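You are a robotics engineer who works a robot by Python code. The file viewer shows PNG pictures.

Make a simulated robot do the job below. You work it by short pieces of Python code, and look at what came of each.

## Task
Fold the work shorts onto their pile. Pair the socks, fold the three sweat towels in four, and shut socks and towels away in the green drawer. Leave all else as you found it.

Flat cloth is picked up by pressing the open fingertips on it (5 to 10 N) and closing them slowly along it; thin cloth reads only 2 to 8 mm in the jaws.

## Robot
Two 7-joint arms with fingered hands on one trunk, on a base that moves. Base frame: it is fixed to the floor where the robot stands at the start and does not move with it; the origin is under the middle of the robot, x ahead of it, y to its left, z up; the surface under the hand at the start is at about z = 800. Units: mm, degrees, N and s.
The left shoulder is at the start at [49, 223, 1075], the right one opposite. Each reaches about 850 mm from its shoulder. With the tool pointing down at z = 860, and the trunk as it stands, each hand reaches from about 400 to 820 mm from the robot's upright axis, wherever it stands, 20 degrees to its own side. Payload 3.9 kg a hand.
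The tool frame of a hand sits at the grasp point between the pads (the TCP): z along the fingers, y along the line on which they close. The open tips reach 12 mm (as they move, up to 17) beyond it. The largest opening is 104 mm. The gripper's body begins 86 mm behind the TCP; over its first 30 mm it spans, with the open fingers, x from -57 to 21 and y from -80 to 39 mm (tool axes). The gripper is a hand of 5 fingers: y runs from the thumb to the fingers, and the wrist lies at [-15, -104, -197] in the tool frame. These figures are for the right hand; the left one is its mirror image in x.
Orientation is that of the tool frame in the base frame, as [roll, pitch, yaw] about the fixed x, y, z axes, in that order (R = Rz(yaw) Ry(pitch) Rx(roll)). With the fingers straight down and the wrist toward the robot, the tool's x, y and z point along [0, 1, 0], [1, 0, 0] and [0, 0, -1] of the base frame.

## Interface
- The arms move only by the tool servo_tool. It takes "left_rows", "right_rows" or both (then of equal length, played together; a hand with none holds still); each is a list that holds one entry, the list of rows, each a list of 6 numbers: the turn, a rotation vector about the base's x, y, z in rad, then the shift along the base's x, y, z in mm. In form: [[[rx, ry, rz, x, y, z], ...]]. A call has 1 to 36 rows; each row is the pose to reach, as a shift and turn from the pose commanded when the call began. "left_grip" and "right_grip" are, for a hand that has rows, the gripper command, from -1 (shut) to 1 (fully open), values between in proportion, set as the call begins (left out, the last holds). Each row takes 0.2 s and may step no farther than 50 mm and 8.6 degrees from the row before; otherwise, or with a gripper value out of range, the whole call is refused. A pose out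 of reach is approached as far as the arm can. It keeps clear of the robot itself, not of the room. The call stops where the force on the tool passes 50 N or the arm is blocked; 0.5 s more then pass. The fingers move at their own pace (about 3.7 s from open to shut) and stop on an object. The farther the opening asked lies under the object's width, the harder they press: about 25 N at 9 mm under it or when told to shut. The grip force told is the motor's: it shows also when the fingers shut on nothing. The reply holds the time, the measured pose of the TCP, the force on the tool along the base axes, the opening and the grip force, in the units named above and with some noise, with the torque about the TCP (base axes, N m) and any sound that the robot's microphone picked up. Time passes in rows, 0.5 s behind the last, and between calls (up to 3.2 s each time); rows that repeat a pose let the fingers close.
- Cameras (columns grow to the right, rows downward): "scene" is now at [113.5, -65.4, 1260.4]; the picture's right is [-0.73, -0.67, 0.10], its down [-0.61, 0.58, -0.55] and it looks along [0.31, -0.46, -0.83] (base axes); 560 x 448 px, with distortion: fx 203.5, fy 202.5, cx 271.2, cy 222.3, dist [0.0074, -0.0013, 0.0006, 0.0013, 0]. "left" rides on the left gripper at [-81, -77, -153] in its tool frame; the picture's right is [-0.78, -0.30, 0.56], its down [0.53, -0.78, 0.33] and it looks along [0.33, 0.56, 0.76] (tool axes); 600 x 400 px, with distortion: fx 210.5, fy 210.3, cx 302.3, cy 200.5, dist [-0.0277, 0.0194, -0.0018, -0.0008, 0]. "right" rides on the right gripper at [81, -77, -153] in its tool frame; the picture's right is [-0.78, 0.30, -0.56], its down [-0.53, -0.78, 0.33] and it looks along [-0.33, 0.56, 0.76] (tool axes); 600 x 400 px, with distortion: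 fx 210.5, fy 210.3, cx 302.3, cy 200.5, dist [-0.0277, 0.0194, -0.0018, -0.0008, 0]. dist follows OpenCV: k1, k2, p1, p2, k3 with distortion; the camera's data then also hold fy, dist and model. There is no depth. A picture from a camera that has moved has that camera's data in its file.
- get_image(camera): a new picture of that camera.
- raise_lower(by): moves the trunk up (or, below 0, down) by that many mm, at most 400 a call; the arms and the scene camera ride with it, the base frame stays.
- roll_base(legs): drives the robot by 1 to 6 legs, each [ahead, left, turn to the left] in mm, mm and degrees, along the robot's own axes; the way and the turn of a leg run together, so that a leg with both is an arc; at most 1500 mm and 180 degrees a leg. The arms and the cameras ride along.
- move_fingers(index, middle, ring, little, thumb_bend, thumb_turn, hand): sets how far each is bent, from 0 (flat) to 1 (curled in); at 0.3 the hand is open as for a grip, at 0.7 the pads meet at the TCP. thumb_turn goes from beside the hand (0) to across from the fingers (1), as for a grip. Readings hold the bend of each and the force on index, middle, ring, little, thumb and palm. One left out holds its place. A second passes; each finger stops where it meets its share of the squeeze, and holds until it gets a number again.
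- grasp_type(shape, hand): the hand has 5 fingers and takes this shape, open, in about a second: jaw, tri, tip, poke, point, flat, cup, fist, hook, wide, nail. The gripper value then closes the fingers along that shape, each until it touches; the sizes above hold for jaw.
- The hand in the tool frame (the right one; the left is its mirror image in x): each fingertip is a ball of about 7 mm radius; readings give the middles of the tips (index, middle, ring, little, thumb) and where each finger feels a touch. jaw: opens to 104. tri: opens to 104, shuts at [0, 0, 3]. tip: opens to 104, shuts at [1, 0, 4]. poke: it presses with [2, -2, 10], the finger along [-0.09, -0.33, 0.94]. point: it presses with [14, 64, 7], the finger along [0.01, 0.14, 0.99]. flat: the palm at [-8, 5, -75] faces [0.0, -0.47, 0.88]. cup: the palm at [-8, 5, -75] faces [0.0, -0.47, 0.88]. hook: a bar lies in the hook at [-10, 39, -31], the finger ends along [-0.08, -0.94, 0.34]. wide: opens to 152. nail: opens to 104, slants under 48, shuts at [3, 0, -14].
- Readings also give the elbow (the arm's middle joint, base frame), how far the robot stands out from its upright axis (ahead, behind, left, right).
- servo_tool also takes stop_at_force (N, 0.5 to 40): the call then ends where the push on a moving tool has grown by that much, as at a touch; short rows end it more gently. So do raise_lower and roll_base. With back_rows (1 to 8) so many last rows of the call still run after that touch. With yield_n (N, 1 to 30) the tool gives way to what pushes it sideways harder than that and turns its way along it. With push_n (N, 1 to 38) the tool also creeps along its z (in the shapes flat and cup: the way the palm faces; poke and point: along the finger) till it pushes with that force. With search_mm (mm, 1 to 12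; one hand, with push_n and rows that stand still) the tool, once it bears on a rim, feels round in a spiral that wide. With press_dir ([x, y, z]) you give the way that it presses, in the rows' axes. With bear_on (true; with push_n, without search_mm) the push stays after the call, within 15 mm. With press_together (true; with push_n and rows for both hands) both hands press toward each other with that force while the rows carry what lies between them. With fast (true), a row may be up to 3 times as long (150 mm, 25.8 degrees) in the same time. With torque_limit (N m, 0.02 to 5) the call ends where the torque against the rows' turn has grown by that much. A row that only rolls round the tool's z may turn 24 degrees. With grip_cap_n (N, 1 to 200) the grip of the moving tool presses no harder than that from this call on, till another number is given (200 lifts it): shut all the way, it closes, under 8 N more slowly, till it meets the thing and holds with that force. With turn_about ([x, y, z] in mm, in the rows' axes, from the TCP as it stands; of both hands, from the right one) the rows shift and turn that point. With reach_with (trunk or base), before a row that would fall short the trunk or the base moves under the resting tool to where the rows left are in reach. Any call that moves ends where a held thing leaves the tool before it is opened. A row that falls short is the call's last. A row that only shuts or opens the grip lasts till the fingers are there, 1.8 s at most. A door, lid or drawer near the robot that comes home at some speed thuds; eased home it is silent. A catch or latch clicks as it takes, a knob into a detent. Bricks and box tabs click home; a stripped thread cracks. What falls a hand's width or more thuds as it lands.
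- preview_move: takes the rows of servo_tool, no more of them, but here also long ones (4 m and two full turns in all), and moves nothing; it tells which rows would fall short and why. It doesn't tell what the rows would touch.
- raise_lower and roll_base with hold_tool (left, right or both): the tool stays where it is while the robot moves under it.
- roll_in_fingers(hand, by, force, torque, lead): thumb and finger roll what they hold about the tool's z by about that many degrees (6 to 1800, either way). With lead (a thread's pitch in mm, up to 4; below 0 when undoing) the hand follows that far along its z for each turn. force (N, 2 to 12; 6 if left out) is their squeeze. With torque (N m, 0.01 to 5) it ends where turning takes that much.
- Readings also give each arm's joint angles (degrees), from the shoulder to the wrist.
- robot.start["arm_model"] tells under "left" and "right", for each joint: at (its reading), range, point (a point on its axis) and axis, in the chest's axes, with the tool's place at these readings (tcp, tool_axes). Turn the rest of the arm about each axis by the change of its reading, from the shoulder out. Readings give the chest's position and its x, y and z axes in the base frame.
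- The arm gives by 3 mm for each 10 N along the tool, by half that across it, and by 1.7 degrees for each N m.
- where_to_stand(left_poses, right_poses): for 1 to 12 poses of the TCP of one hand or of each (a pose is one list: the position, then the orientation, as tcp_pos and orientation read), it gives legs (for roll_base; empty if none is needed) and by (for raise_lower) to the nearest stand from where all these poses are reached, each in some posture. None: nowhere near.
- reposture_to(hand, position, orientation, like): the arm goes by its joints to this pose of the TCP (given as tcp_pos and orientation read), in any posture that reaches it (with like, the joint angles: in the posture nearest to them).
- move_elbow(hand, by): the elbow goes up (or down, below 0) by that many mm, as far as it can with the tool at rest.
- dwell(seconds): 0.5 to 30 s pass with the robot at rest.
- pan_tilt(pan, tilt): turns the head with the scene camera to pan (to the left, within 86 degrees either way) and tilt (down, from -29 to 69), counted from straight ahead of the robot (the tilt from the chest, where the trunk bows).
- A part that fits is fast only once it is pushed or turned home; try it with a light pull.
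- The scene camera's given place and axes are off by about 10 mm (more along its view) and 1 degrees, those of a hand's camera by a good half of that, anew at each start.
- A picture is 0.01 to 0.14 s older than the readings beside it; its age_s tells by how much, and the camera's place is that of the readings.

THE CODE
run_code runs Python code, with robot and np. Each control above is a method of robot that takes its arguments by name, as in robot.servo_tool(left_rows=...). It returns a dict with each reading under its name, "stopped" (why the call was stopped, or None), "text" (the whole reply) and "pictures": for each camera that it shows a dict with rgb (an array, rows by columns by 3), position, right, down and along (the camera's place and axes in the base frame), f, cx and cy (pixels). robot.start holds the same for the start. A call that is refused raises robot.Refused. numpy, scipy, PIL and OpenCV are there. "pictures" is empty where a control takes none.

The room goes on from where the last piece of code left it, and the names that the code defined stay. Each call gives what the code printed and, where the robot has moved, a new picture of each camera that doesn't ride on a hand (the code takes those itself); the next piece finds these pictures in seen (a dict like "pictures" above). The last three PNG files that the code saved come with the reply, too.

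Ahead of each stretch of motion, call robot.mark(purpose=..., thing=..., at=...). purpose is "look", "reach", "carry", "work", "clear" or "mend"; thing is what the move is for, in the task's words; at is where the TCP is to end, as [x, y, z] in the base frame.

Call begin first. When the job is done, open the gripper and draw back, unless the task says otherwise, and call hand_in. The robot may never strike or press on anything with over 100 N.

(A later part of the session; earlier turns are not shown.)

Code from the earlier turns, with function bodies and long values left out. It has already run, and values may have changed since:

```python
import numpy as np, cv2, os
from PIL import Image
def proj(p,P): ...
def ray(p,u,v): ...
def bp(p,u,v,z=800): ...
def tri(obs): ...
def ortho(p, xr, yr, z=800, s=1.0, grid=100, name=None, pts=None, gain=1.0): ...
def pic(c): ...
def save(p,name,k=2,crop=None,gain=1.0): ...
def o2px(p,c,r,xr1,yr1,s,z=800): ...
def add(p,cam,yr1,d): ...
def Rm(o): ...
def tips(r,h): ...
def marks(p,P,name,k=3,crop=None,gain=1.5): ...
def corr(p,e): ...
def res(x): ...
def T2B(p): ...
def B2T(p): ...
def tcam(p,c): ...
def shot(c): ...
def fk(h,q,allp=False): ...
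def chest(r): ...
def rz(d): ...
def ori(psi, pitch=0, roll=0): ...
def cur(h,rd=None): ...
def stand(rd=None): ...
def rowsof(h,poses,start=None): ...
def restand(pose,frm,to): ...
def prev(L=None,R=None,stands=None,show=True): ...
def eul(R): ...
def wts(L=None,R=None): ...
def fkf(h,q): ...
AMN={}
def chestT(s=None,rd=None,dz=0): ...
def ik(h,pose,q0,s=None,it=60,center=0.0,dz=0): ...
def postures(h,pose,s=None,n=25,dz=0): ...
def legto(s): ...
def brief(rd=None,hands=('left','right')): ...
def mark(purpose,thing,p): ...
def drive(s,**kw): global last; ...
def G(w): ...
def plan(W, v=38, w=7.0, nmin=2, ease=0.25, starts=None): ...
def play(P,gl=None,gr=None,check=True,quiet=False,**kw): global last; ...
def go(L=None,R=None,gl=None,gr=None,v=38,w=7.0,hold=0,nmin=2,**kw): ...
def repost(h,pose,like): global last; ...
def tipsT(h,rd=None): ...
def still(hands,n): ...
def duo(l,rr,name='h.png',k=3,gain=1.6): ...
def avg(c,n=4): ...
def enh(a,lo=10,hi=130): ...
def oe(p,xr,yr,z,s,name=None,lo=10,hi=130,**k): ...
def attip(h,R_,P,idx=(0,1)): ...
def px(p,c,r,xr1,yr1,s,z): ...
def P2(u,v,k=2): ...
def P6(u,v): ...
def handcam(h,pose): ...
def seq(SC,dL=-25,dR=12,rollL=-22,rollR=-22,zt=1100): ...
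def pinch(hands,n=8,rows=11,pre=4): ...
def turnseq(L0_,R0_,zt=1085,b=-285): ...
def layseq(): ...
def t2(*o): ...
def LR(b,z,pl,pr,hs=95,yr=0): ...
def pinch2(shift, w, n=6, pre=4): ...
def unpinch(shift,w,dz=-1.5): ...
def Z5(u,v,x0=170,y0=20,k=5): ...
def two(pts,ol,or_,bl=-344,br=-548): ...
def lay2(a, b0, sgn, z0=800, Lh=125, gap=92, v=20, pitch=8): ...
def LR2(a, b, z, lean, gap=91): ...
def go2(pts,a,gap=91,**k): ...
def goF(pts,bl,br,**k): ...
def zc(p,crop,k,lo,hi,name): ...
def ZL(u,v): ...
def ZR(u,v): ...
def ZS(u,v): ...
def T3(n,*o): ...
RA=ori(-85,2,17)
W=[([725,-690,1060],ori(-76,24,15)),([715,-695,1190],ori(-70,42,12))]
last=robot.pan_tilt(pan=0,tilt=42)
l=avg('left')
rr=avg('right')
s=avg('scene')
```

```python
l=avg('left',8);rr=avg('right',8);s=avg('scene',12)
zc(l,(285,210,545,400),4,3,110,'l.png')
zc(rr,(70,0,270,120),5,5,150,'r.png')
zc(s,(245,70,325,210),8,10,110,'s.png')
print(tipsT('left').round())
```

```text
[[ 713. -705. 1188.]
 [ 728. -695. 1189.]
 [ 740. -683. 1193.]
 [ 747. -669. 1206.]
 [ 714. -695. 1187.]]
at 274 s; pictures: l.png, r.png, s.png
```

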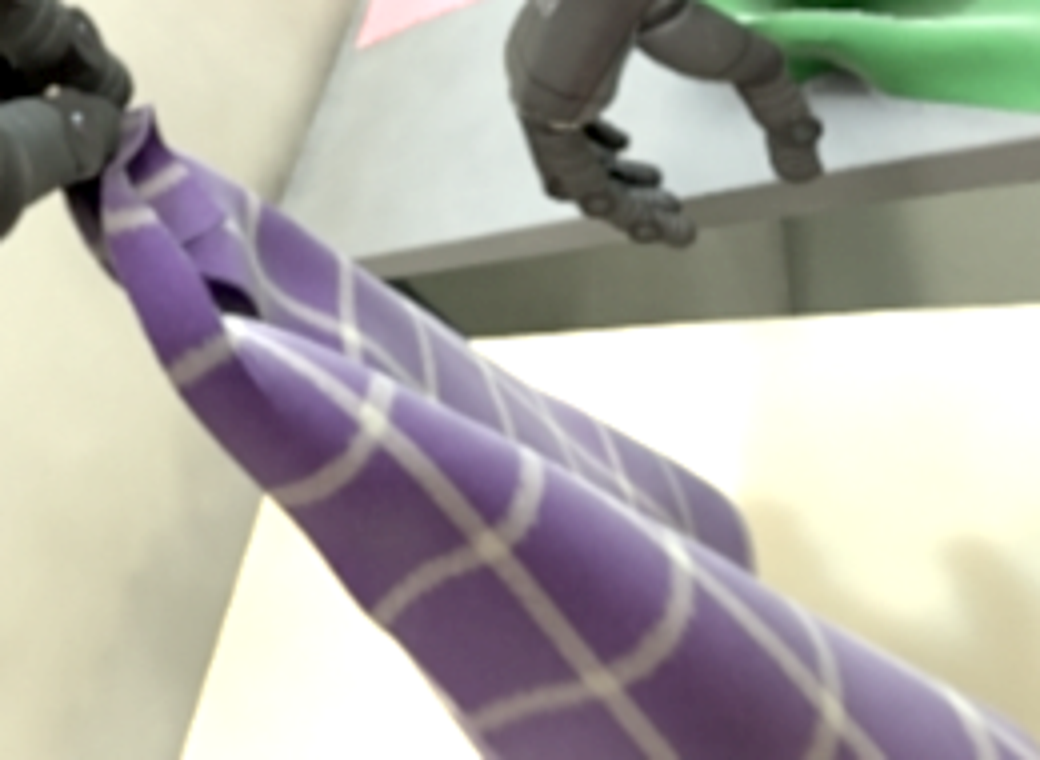

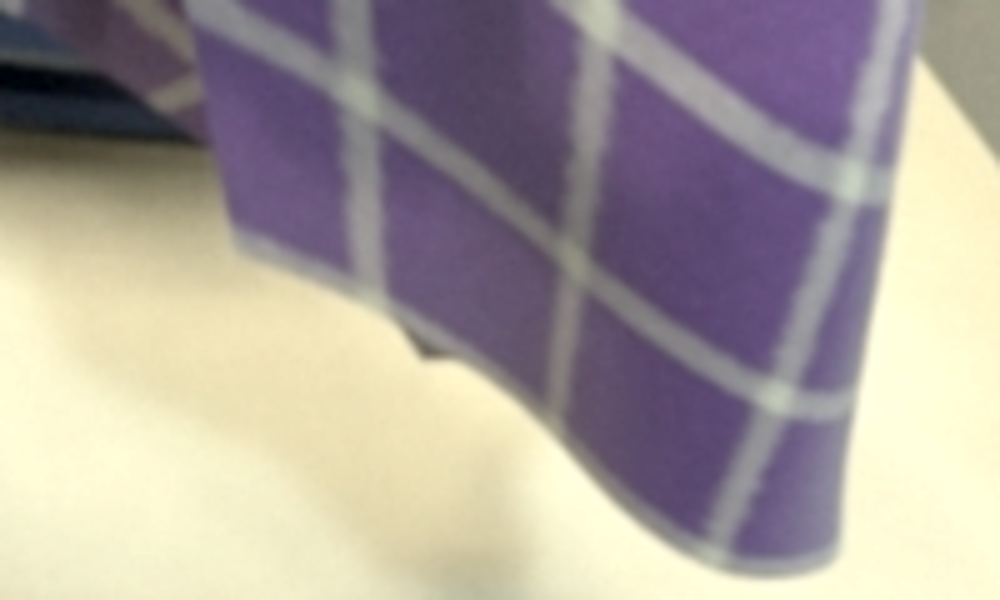

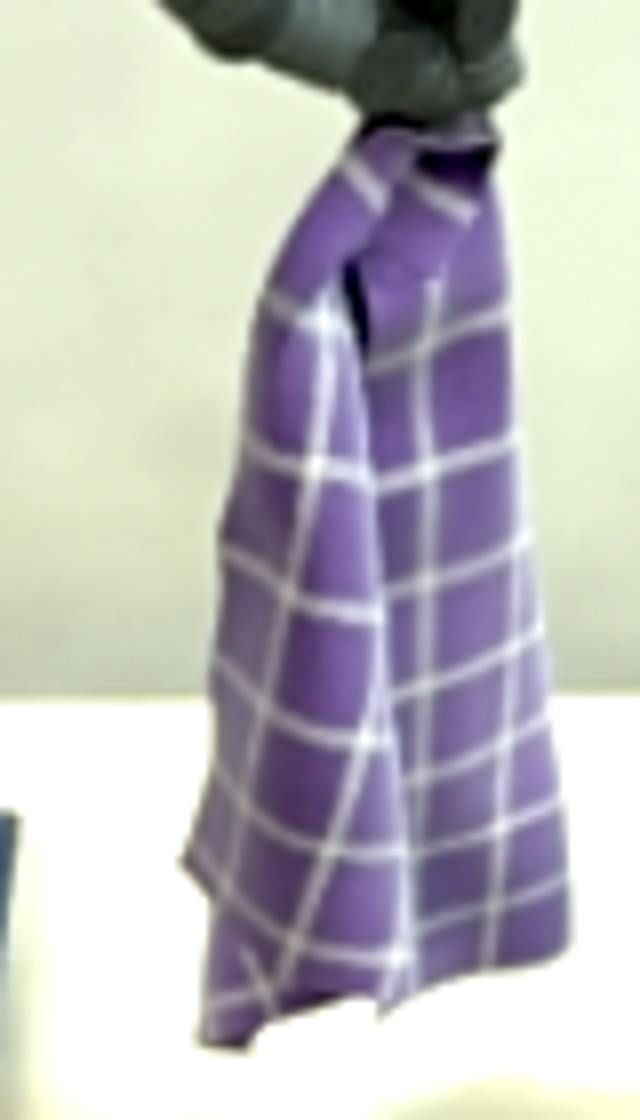

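```python
def ZL(u,v): return (l,285+u/4-.5,210+v/4-.5)
def ZR(u,v): return (rr,70+u/5-.5,v/5-.5)
def ZS(u,v): return (s,245+u/8-.5,70+v/8-.5)
T3('B',ZR(238,248),ZS(380,1018))
T3('b1',ZR(372,305),ZS(420,992))
T3('b2',ZR(555,422),ZS(490,968))
T3('x11',ZR(360,95),ZS(420,925))
T3('x21',ZR(572,262),ZS(494,905))
T3('x22',ZR(598,25),ZS(500,830))
T3('x31',ZR(775,400),ZS(562,880))
T3('b3',ZR(718,552),ZS(562,955))
T3('apex',ZL(228,325),ZS(330,300))
T3('c1',ZL(372,415),ZS(317,467))
T3('c2',ZL(490,548),ZS(290,595))
T3('c3',ZL(600,688),ZS(262,710))
T3('c3b',ZL(680,545),ZS(380,612))
T3('r1',ZL(350,335),ZS(425,350))
T3('flap',ZL(228,215),ZS(435,280))
for z in (800,820,850,880,900,920): print(z,bp(rr,154.5,71,z).round(),bp(s,245+225/8,70+1048/8,z).round(),bp(s,245+183/8,70+862/8,z).round())
```

```text
B [ 709. -700.  927.] [1. 1.]
b1 [ 717. -713.  930.] [1.1 1.1]
b2 [ 727. -737.  932.] [0.8 0.8]
x11 [ 718. -711.  958.] [0.8 0.8]
x21 [ 728. -735.  958.] [0.8 0.8]
x22 [ 728. -734.  987.] [0.8 0.8]
x31 [ 742. -759.  957.] [0.6 0.6]
b3 [ 737. -763.  929.] [0.5 0.5]
apex [ 698. -672. 1150.] [1.1 1.1]
c1 [ 687. -671. 1120.] [1. 1.]
c2 [ 684. -665. 1090.] [0.6 0.6]
c3 [ 684. -659. 1059.] [0.8 0.8]
c3b [ 653. -676. 1096.] [8.7 8.7]
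r1 [ 690. -688. 1136.] [8.8 8.8]
flap [ 707. -697. 1152.] [0.7 0.7]
800 [ 800. -613.  800.] [ 829. -651.  800.] [ 961. -632.  800.]
820 [ 787. -630.  820.] [ 808. -650.  820.] [ 935. -633.  820.]
850 [ 768. -655.  850.] [ 776. -650.  850.] [ 895. -633.  850.]
880 [ 749. -680.  880.] [ 744. -650.  880.] [ 855. -634.  880.]
900 [ 736. -697.  900.] [ 723. -650.  900.] [ 829. -635.  900.]
920 [ 724. -714.  920.] [ 702. -649.  920.] [ 802. -635.  920.]
at 274 s; pictures: none, as the robot has not moved
```

```python
for W in ([([690,-850,940],ori(12,0,40)),([665,-810,950],ori(5,0,75))],[([690,-850,940],ori(12,0,40)),([665,-810,950],ori(5,0,75)),([690,-710,945],ori(10,0,100))],[([690,-850,940],ori(12,0,40)),([665,-810,950],ori(-20,0,75)),([690,-710,945],ori(-30,0,100))]):
    prev(R=W)
print({k:v for k,v in last.items() if 'elbow' in k})
```

```text
(h, pose, q0, s=None, it=60, center=0.0, dz=0)
every row is in reach
right fingertips at the last pose, as now bent (base frame): [[516.0, -924.0, 955.0], [516.0, -928.0, 938.0], [515.0, -935.0, 924.0], [514.0, -952.0, 913.0], [465.0, -920.0, 949.0]]
every row is in reach
right fingertips at the last pose, as now bent (base frame): [[560.0, -831.0, 952.0], [561.0, -828.0, 935.0], [561.0, -828.0, 919.0], [561.0, -838.0, 902.0], [509.0, -829.0, 946.0]]
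every row is in reach
right fingertips at the last pose, as now bent (base frame): [[555.0, -847.0, 952.0], [558.0, -846.0, 935.0], [558.0, -846.0, 919.0], [552.0, -854.0, 902.0], [517.0, -814.0, 946.0]]
{'left_elbow': [450.0, -407.0, 1056.0], 'right_elbow': [168.0, -1190.0, 1074.0]}
at 276 s; pictures: scene
```

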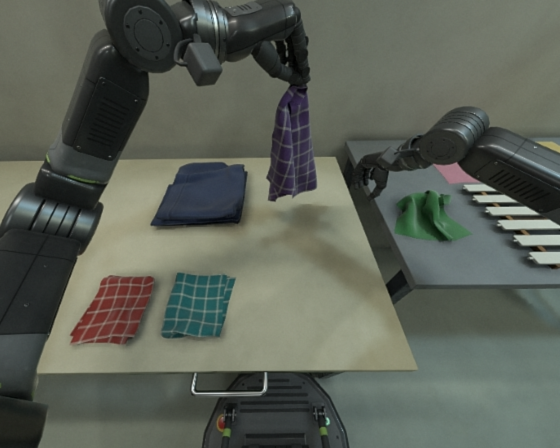

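```python
mark('reach','purple sweat towel (second corner)',[655,-810,945])
go(R=[([690,-852,935],ori(10,0,40)),([655,-810,945],ori(-5,0,82))],v=35,w=7.5)
print({k:B2T(np.array(v)).round() for k,v in last.items() if 'elbow' in k})
l=avg('left',2);rr=avg('right',2);s=avg('scene',2)
save(l,'l.png',2,gain=1.6);save(rr,'r.png',2,gain=1.8);zc(s,(245,70,345,230),6,10,130,'s.png')
```

```text
t 278.9 stopped None stand [ 165.8 -642.     0.2] chestz 1082.3 {}
  right [ 654.9 -810.4  945.5] z [ 0.09  0.99 -0.14] psi -5 F [-0.3 -0.7  0.2] gap 37.2 grip 0.1 ff [0.0, 0.0, 0.1, 0.1, 0.0, 0.0] q [40, 72, -46, 117, 143, -9, 12]
  extra {"right joints allow a turn about the tool's z of": [0.0, -190.0]}
{'left_elbow': array([ 522., -309., 1055.]), 'right_elbow': array([  286., -1171.,   987.])}
at 279 s; pictures: scene, l.png, r.png, s.png
```

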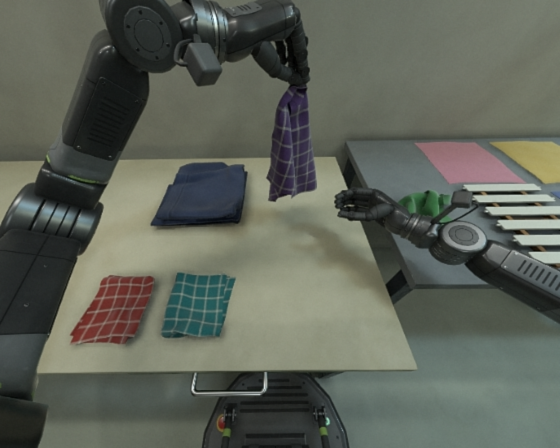

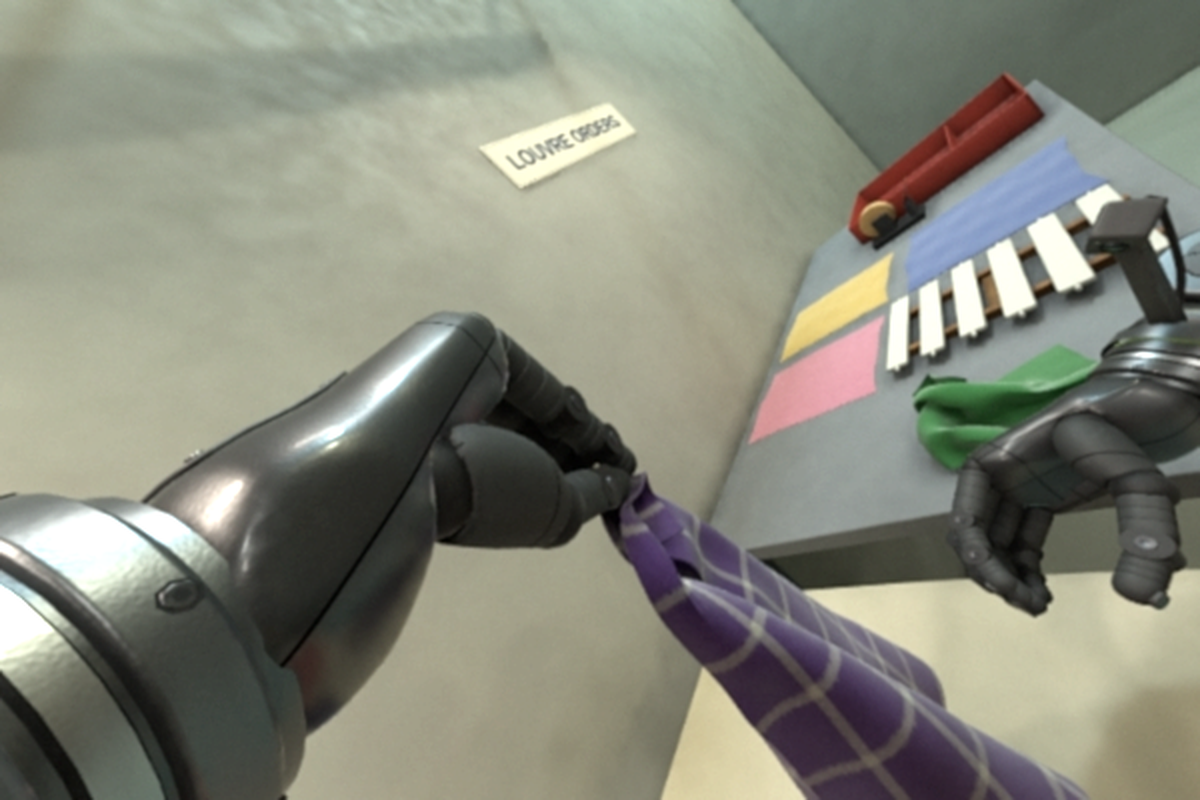

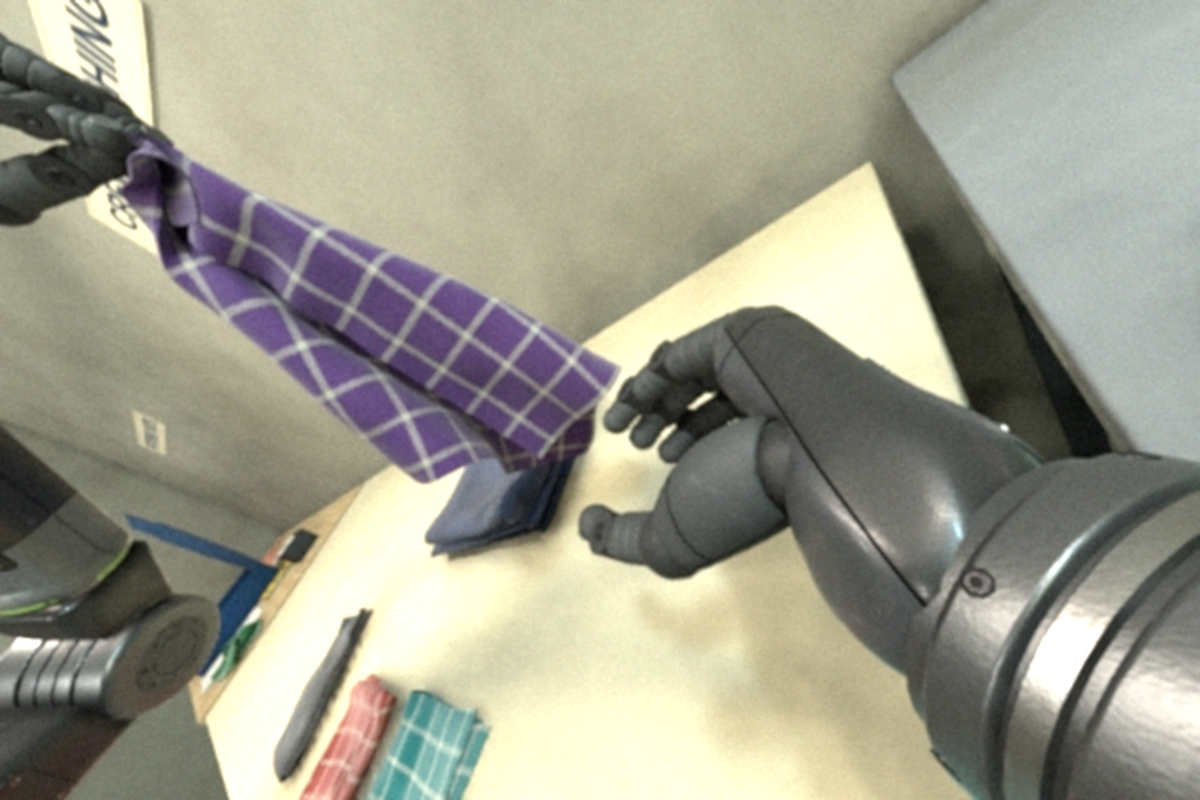

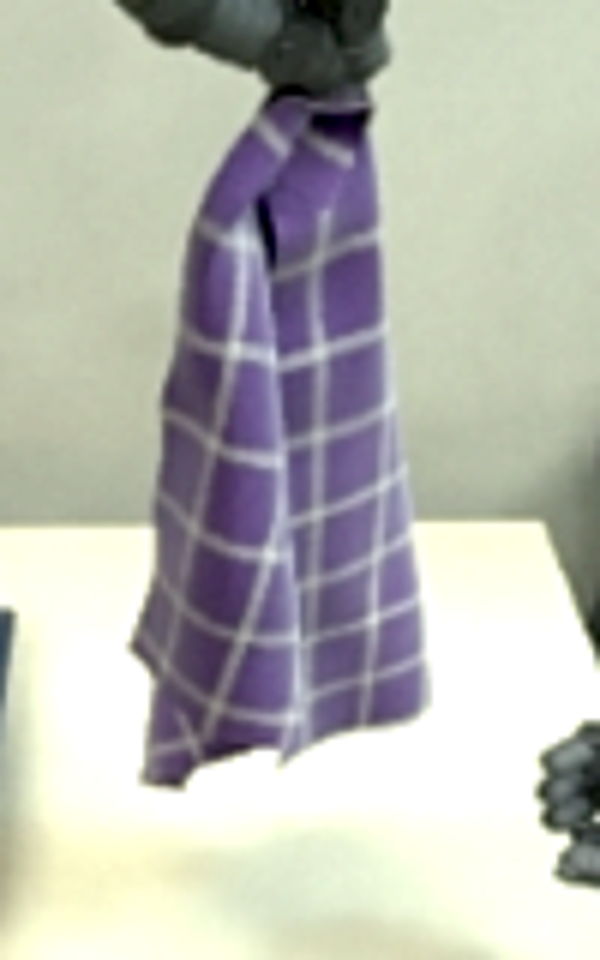

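```python
rr=avg('right',8);s=avg('scene',8);l=avg('left',4)
def zr(p,crop,k,lo,hi,name,rot=0):
    a=enh(p['rgb'],lo,hi)[crop[1]:crop[3],crop[0]:crop[2]]
    im=Image.fromarray(a);im=im.resize((im.width*k,im.height*k),Image.BICUBIC)
    if rot: im=im.rotate(rot,expand=True)
    im.save(name)
zr(rr,(40,45,200,205),6,5,120,'r1.png')
zr(rr,(160,130,320,260),7,5,120,'r2.png')
zc(s,(245,70,325,210),8,10,110,'s.png')
```

```text
at 279 s; pictures: r1.png, r2.png, s.png
```

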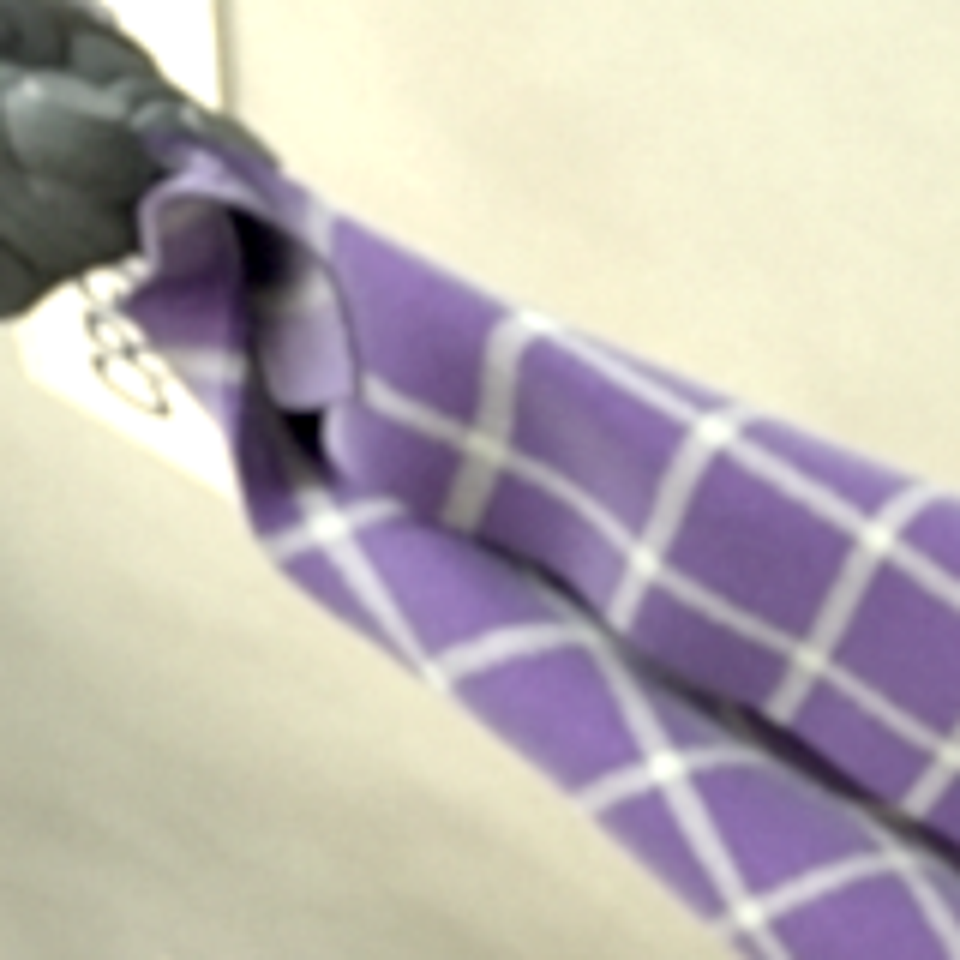

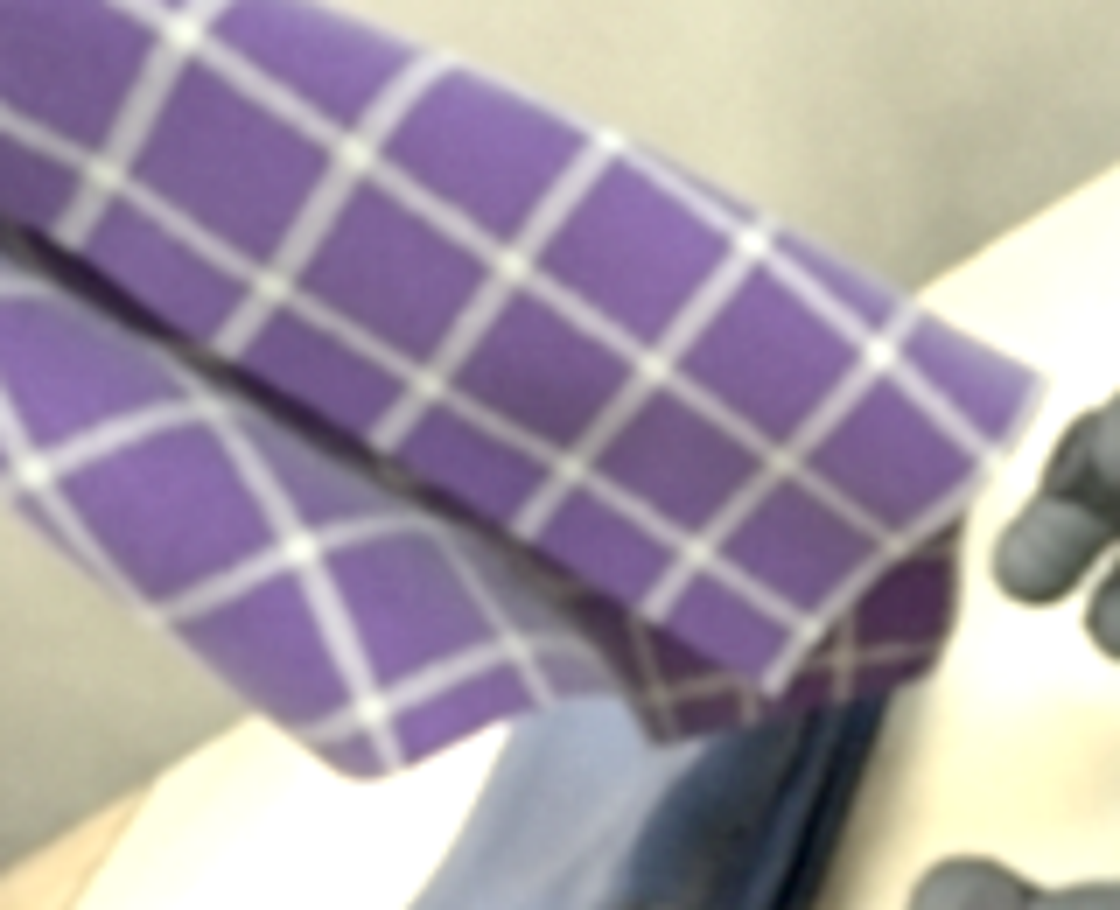

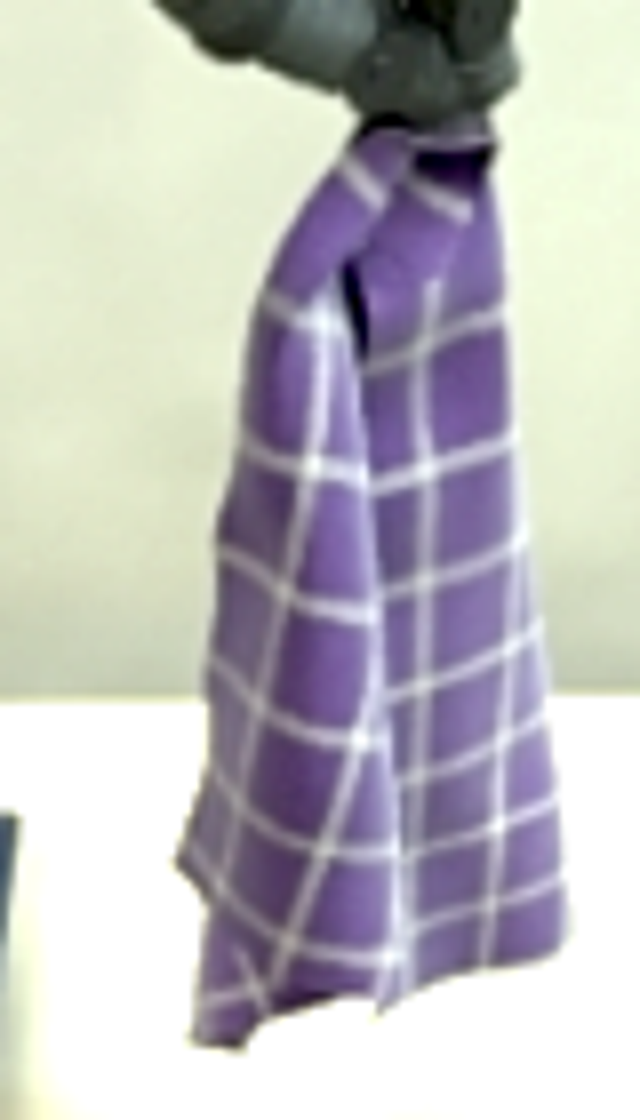

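```python
def ZR2(u,v): return (rr,160+u/7-.5,130+v/7-.5)
def ZR1(u,v): return (rr,40+u/6-.5,45+v/6-.5)
T3('D',ZR2(770,693),ZS(378,1016))
T3('x11',ZR2(700,552),ZS(415,925))
T3('x21',ZR2(785,463),ZS(490,905))
T3('x12',ZR2(570,468),ZS(418,848))
T3('x14',ZR2(272,288),ZS(424,685))
T3('x17',ZR1(485,448),ZS(427,348))
T3('far bottom',ZR2(1042,380),ZS(568,930))
T3('apex',ZR1(325,528),ZS(322,322))
T3('p1',ZR1(435,678),ZS(315,467))
T3('q2',ZR1(665,768),ZS(375,612))
T3('q3',ZR2(33,472),ZS(362,740))
T3('q4',ZR2(155,615),ZS(330,850))
T3('q5',ZR2(300,745),ZS(288,950))
T3('t4',ZR2(300,550),ZS(395,852))
T3('t5',ZR2(372,715),ZS(388,958))
T3('t5e',ZR2(395,770),ZS(385,995))
for nm,(u,v) in dict(c1=(660,745),c2=(935,675),c3=(965,520),lp=(600,695),lp2=(550,705)).items():
    print(nm,[ (bp(rr,160+u/7-.5,130+v/7-.5,z).round().tolist(), ((proj(s,bp(rr,160+u/7-.5,130+v/7-.5,z)[None])[0]-[245,70]+.5)*8).round().tolist()) for z in (960,930,900,870,840)])
```

```text
D [ 708. -699.  927.] [1.6 1.6]
x11 [ 718. -709.  958.] [0.9 0.9]
x21 [ 728. -734.  959.] [0.2 0.2]
x12 [ 718. -708.  987.] [1.1 1.1]
x14 [ 715. -704. 1045.] [0.6 0.6]
x17 [ 716. -697. 1132.] [1.1 1.1]
far bottom [ 754. -768.  930.] [2.6 2.6]
apex [ 701. -671. 1144.] [1.2 1.2]
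p1 [ 688. -670. 1118.] [1. 1.]
q2 [ 689. -686. 1081.] [0.9 0.9]
q3 [ 674. -684. 1055.] [0.4 0.4]
q4 [ 666. -676. 1027.] [0.1 0.1]
q5 [ 663. -666.  994.] [0.7 0.7]
t4 [ 680. -696. 1016.] [0.4 0.4]
t5 [ 663. -694.  992.] [0.1 0.1]
t5e [ 657. -693.  984.] [0.1 0.1]
c1 [([665.0, -736.0, 960.0], [521.0, 1034.0]), ([700.0, -667.0, 930.0], [282.0, 1033.0]), ([735.0, -598.0, 900.0], [82.0, 1031.0]), ([769.0, -530.0, 870.0], [-88.0, 1030.0]), ([804.0, -461.0, 840.0], [-235.0, 1029.0])]
c2 [([658.0, -805.0, 960.0], [763.0, 1047.0]), ([691.0, -760.0, 930.0], [575.0, 1048.0]), ([723.0, -715.0, 900.0], [417.0, 1049.0]), ([755.0, -670.0, 870.0], [282.0, 1050.0]), ([787.0, -625.0, 840.0], [165.0, 1051.0])]
c3 [([686.0, -801.0, 960.0], [728.0, 985.0]), ([727.0, -754.0, 930.0], [541.0, 973.0]), ([769.0, -708.0, 900.0], [386.0, 963.0]), ([810.0, -661.0, 870.0], [255.0, 955.0]), ([852.0, -615.0, 840.0], [143.0, 948.0])]
lp [([685.0, -702.0, 960.0], [401.0, 993.0]), ([726.0, -622.0, 930.0], [144.0, 983.0]), ([767.0, -542.0, 900.0], [-69.0, 974.0]), ([808.0, -461.0, 870.0], [-250.0, 967.0]), ([849.0, -381.0, 840.0], [-404.0, 960.0])]
lp2 [([689.0, -679.0, 960.0], [326.0, 985.0]), ([731.0, -592.0, 930.0], [56.0, 974.0]), ([774.0, -504.0, 900.0], [-169.0, 964.0]), ([816.0, -416.0, 870.0], [-358.0, 955.0]), ([859.0, -329.0, 840.0], [-521.0, 948.0])]
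at 279 s; pictures: none, as the robot has not moved
```

```python
qL=last['left_joints'] if 'left_joints' in last else None
print([k for k in last if 'joint' in k]);print(AMN['left']['rg'],AMN['right']['rg'])
qL=np.array([91,22,-43,96,75,-55,0.]);qR=np.array([40,72,-46,117,143,-9,12.])
for P in ([715,-695,1200],[715,-620,1220],[760,-620,1220],[680,-620,1220]):
  for dpsi in (80,100,120):
    q=qL.copy()
    for f in np.linspace(0.2,1,5):
        q,e,m,el=ik('left',(np.array([715,-695,1190])*(1-f)+np.array(P)*f,ori(-70+dpsi*f,42,12)),q,center=0.1)
    hd=114+dpsi-180+15
    q2=qR.copy()
    for f in np.linspace(0.2,1,5):
        q2,e2,m2,el2=ik('right',(np.array([655,-810,945])*(1-f)+(np.array(P)+[0,0,-245])*f,ori(-5*(1-f)+(hd-90)*f,0,82+13*f)),q2,center=0.1)
    print(P,dpsi,'L',q.round(),round(e),round(m),'R',q2.round(),round(e2),round(m2),el2.round())
```

```text
['left_joint angles', 'right_joint angles', "right joints allow a turn about the tool's z of"]
[[ -66.  170.]
 [ -23.  147.]
 [-147.  147.]
 [   2.  144.]
 [-164.  164.]
 [-115.  115.]
 [-172.  172.]] [[ -66.  170.]
 [ -23.  147.]
 [-147.  147.]
 [   2.  144.]
 [-164.  164.]
 [-115.  115.]
 [-172.  172.]]
[715, -695, 1200] 80 L [ 139.   -4.  -98.   84.   53. -102.   88.] 0 13 R [ 30.  13. -48. 118. 128.  69. -28.] 0 26 [ 348. -926.  785.]
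[715, -695, 1200] 100 L [ 140.  -18. -107.   62.   62. -111.   89.] 0 4 R [ 55.  40. -73. 121. 145.  62.  -1.] 0 19 [  411. -1060.   904.]
[715, -695, 1200] 120 L [ 132.  -23. -111.   30.   55. -115.   79.] 101 0 R [ 74.  51. -91. 116. 137.  38.  26.] 0 27 [  416. -1105.   987.]
[715, -620, 1220] 80 L [ 140.    9.  -97.   95.   53. -101.   86.] 0 14 R [ 32.  -1. -50. 110. 121.  70. -33.] 0 22 [ 361. -845.  785.]
[715, -620, 1220] 100 L [ 146.   -5. -109.   78.   66. -109.   92.] 0 6 R [ 49.  23. -64. 117. 145.  65. -17.] 0 19 [ 425. -976.  853.]
[715, -620, 1220] 120 L [ 144.  -20. -123.   52.   76. -115.   89.] 4 0 R [ 79.  39. -93. 115. 147.  47.  17.] 0 17 [  467. -1053.   989.]
[760, -620, 1220] 80 L [132.   8. -93.  87.  44. -99.  78.] 0 16 R [ 38.  -1. -48. 102. 125.  67. -29.] 0 22 [ 389. -845.  801.]
[760, -620, 1220] 100 L [ 138.   -6. -105.   67.   55. -107.   84.] 0 8 R [ 55.  22. -65. 108. 148.  60. -13.] 0 16 [ 445. -973.  873.]
[760, -620, 1220] 120 L [ 131.  -23. -108.   34.   48. -115.   75.] 6 0 R [ 82.  36. -94. 105. 146.  42.  22.] 0 18 [  479. -1040.   999.]
[680, -620, 1220] 80 L [ 145.   10.  -99.  101.   59. -103.   90.] 0 12 R [ 28.  -1. -52. 116. 118.  72. -35.] 0 22 [ 336. -843.  774.]
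[680, -620, 1220] 100 L [ 151.   -5. -110.   84.   72. -110.   96.] 0 5 R [ 45.  23. -64. 123. 143.  68. -20.] 0 21 [ 406. -975.  836.]
[680, -620, 1220] 120 L [ 152.  -20. -125.   62.   86. -115.   95.] 3 0 R [ 75.  40. -92. 122. 148.  52.  13.] 0 16 [  456. -1061.   977.]
at 279 s; pictures: none, as the robot has not moved
```

```python
WL=[([715,-690,1205],ori(-40,42,12)),([715,-685,1218],ori(-10,42,12)),([715,-680,1230],ori(20,42,12))]
WR=[([655,-808,955],ori(-15,0,85)),([657,-802,965],ori(-25,0,88)),([660,-795,972],ori(-32,0,92))]
prev(L=WL,R=WR)
mark('reach','purple sweat towel (second corner)',WR[-1][0])
go(L=WL,R=WR,gr=G(44),v=30,w=5,hold=2)
print({k:B2T(np.array(v)).round() for k,v in last.items() if 'elbow' in k})
l=avg('left',2);rr=avg('right',2);s=avg('scene',2)
save(l,'l.png',2,gain=1.6);save(rr,'r.png',2,gain=1.8);zc(s,(235,50,345,220),6,10,130,'s.png')
```

```text
every row is in reach
left fingertips at the last pose, as now bent (base frame): [[574.0, -812.0, 1229.0], [568.0, -795.0, 1230.0], [558.0, -782.0, 1234.0], [546.0, -771.0, 1246.0], [565.0, -809.0, 1227.0]]
right fingertips at the last pose, as now bent (base frame): [[509.0, -924.0, 978.0], [510.0, -925.0, 961.0], [509.0, -926.0, 945.0], [501.0, -936.0, 929.0], [472.0, -890.0, 972.0]]
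t 282.9 stopped None stand [ 165.8 -642.     0.2] chestz 1082.6 {}
  left [ 714.6 -679.2 1230.3] z [ 0.54  0.42 -0.73] psi 20 F [ 1.8  1.1 -0.2] gap 0.0 grip 10.8 ff [0.0, 0.0, 0.0, 0.0, 0.0, 0.1] q [131, -7, -86, 75, 40, -115, 77]
  right [ 659.5 -794.5  971.8] z [0.53 0.85 0.04] psi -32 F [-0.4 -0.5  0.7] gap 43.9 grip 0.0 ff [0.1, 0.1, 0.0, 0.1, 0.0, 0.0] q [47, 68, -64, 134, 147, 41, 8]
  extra {'left_mean force': [2.2, 0.37, -0.64], 'right_mean force': [-0.54, -0.49, 0.41], "left joints allow a turn about the tool's z of": [140.0, -20.0], "right joints allow a turn about the tool's z of": [10.0, -320.0]}
{'left_elbow': array([ 482., -478., 1257.]), 'right_elbow': array([  309., -1162.,   976.])}
at 283 s; pictures: scene, l.png, r.png, s.png
```

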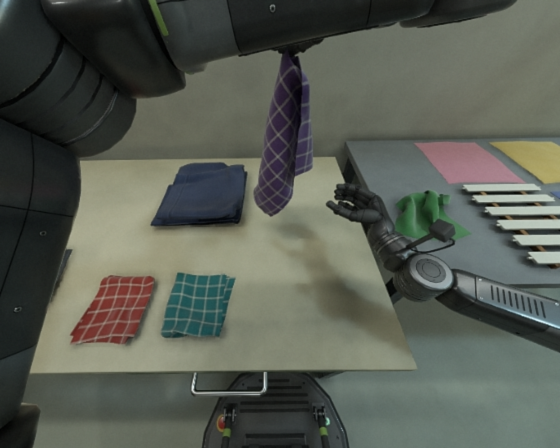

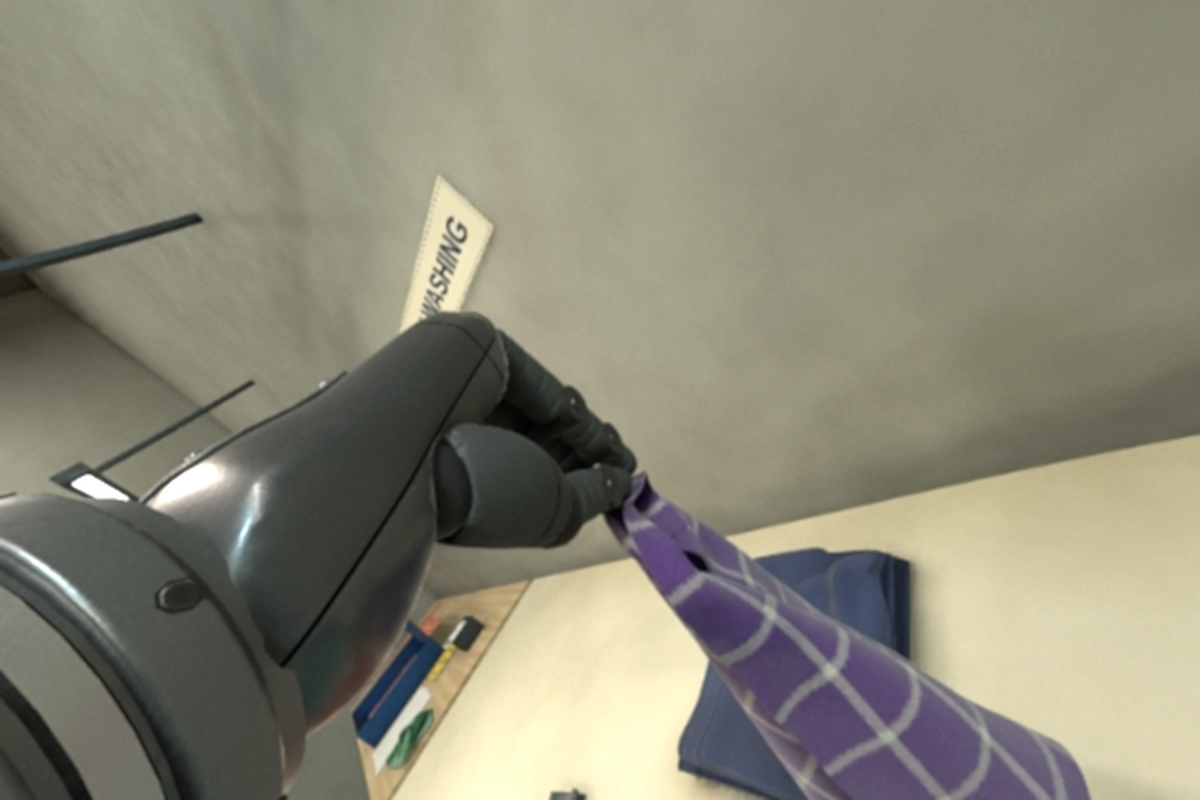

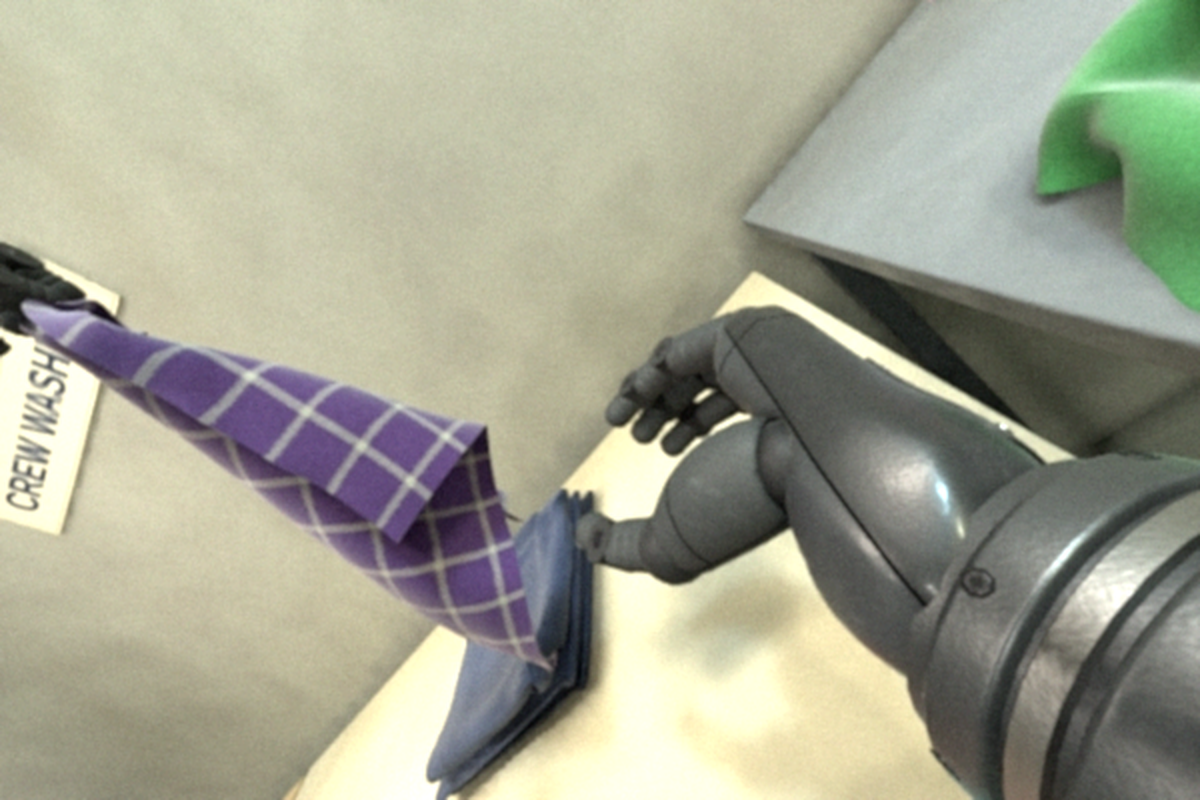

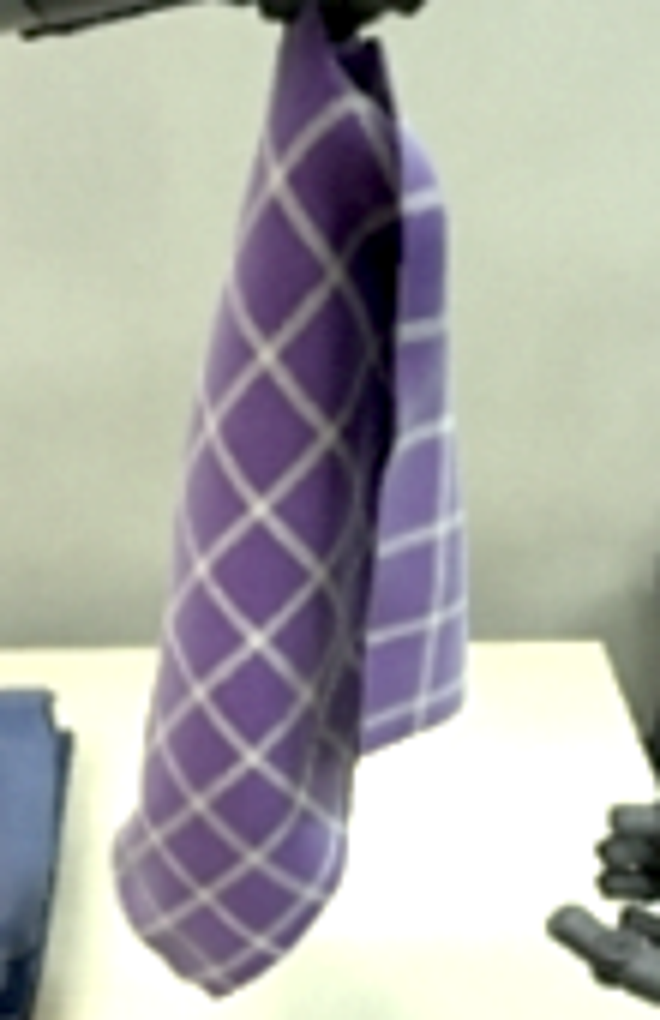

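```python
rr=avg('right',8);s=avg('scene',8);l=avg('left',4)
zr(rr,(140,180,300,345),6,5,130,'r2.png')
zr(s,(245,120,325,220),10,5,110,'s.png')
zr(rr,(0,110,130,240),7,5,130,'r1.png')
```

```text
at 285 s; pictures: r2.png, s.png, r1.png
```

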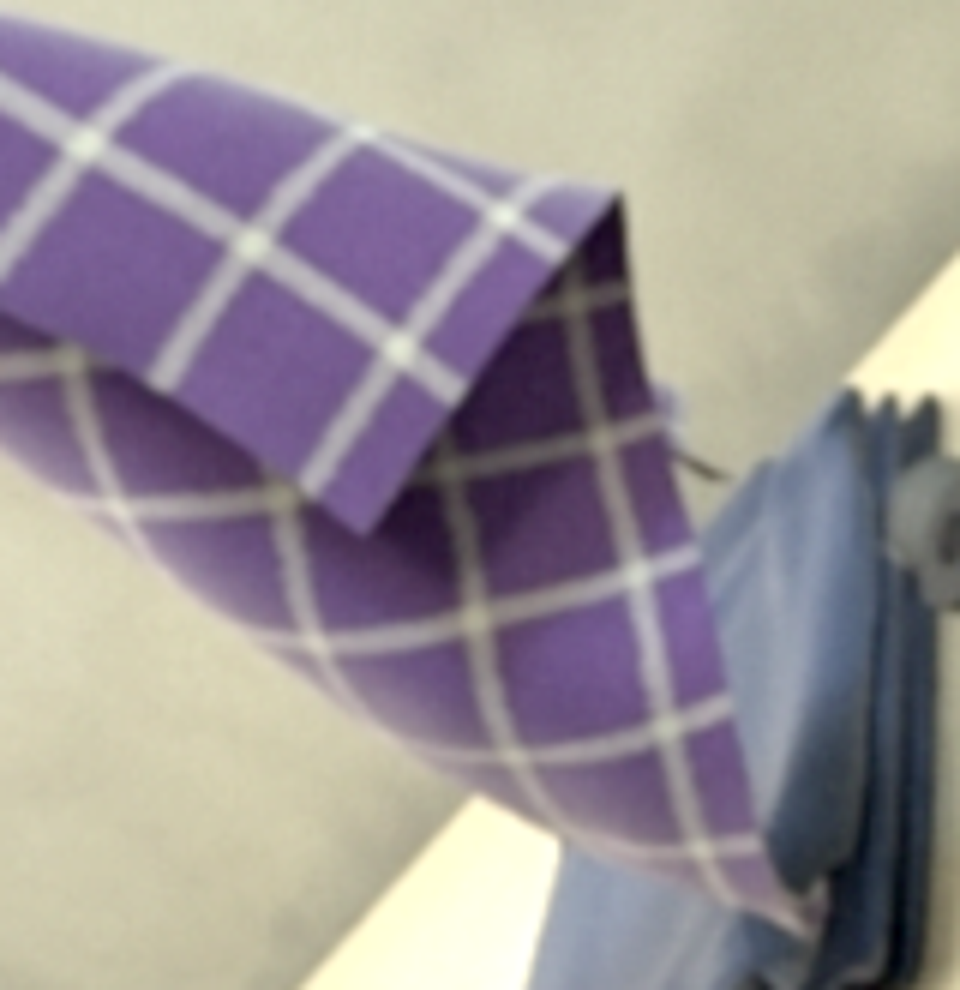

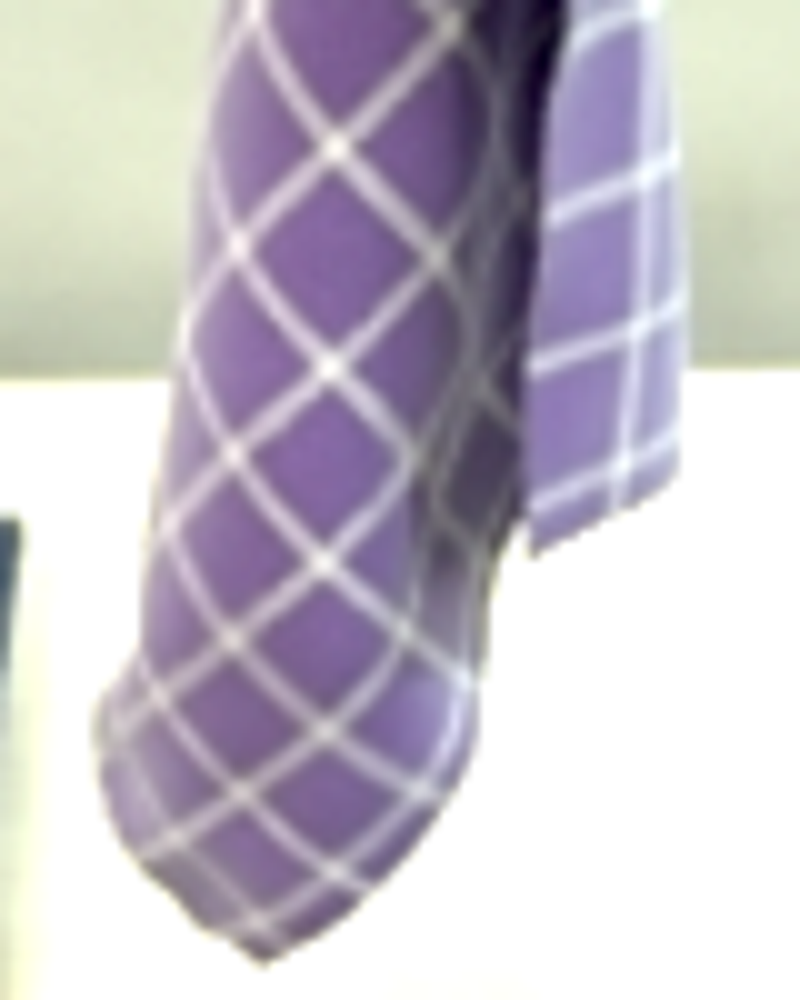

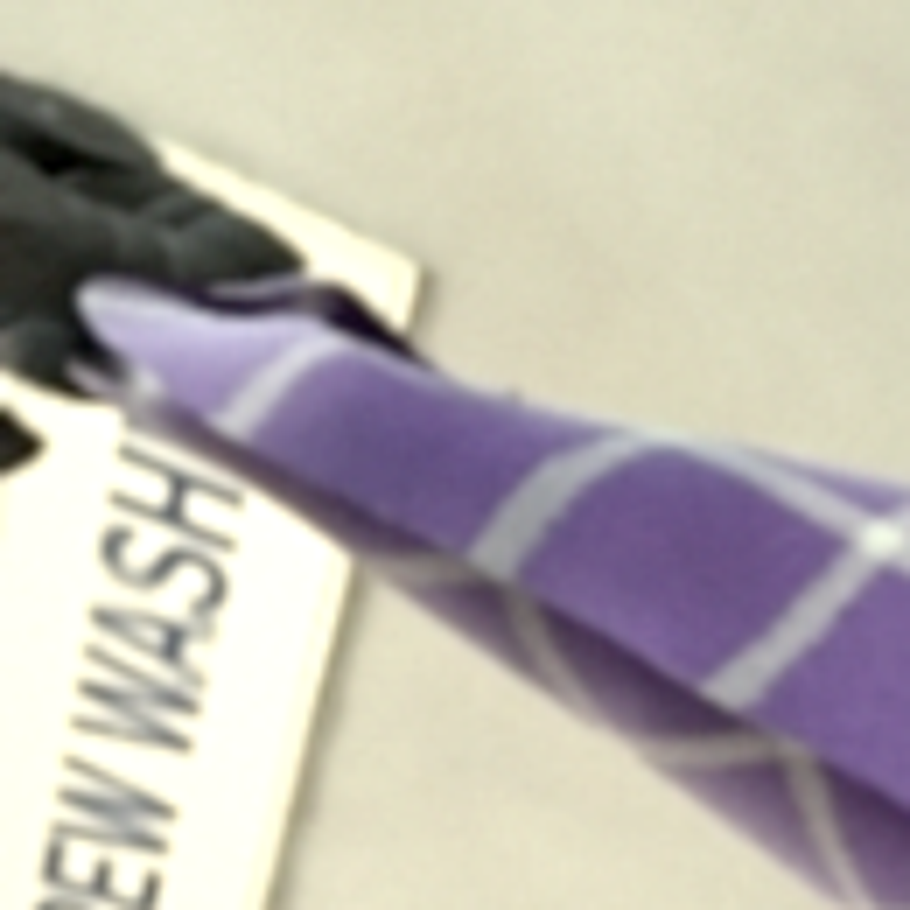

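```python
def ZR2(u,v): return (rr,140+u/6-.5,180+v/6-.5)
def ZS(u,v): return (s,245+u/10-.5,120+v/10-.5)
B=T3('B',ZR2(363,535),ZS(530,560))
T3('e1',ZR2(310,492),ZS(525,505))
T3('e2',ZR2(158,388),ZS(530,365))
X1=T3('x11',ZR2(398,350),ZS(622,468))
T3('x21',ZR2(250,245),ZS(635,333))
T3('x12',ZR2(505,215),ZS(675,440))
T3('fold',ZR2(620,195),ZS(675,475))
T3('C',ZR2(808,938),ZS(265,965))
T3('k1',ZR2(700,850),ZS(335,872))
T3('k2',ZR2(665,728),ZS(420,795))
T3('k3',ZR2(637,572),ZS(462,680))
T3('m1',ZR2(512,755),ZS(325,732))
T3('m2',ZR2(478,618),ZS(405,632))
T3('m3',ZR2(452,470),ZS(435,505))
T3('n1',ZR2(315,642),ZS(322,565))
T3('n2',ZR2(285,500),ZS(410,460))
T3('o1',ZR2(120,510),ZS(330,368))
T3('o2',ZR2(70,360),ZS(437,258))
```

```text
B [ 661. -702. 1031.] [0.2 0.2]
e1 [ 666. -700. 1042.] [0.2 0.2]
e2 [ 673. -699. 1070.] [0.2 0.2]
x11 [ 680. -722. 1042.] [0.8 0.8]
x21 [ 685. -722. 1070.] [1. 1.]
x12 [ 701. -738. 1037.] [3.3 3.3]
fold [ 716. -744. 1019.] [4.7 4.7]
C [ 662. -644.  907.] [1.3 1.3]
k1 [ 660. -662.  943.] [1.4 1.4]
k2 [ 665. -682.  964.] [1.9 1.9]
k3 [ 686. -693.  981.] [1.6 1.6]
m1 [ 665. -659.  983.] [1.6 1.6]
m2 [ 675. -677. 1003.] [1. 1.]
m3 [ 698. -685. 1020.] [0.5 0.5]
n1 [ 671. -659. 1025.] [1.4 1.4]
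n2 [ 681. -677. 1043.] [0.8 0.8]
o1 [ 680. -660. 1066.] [0.5 0.5]
o2 [ 686. -681. 1086.] [0.5 0.5]
at 285 s; pictures: none, as the robot has not moved
```

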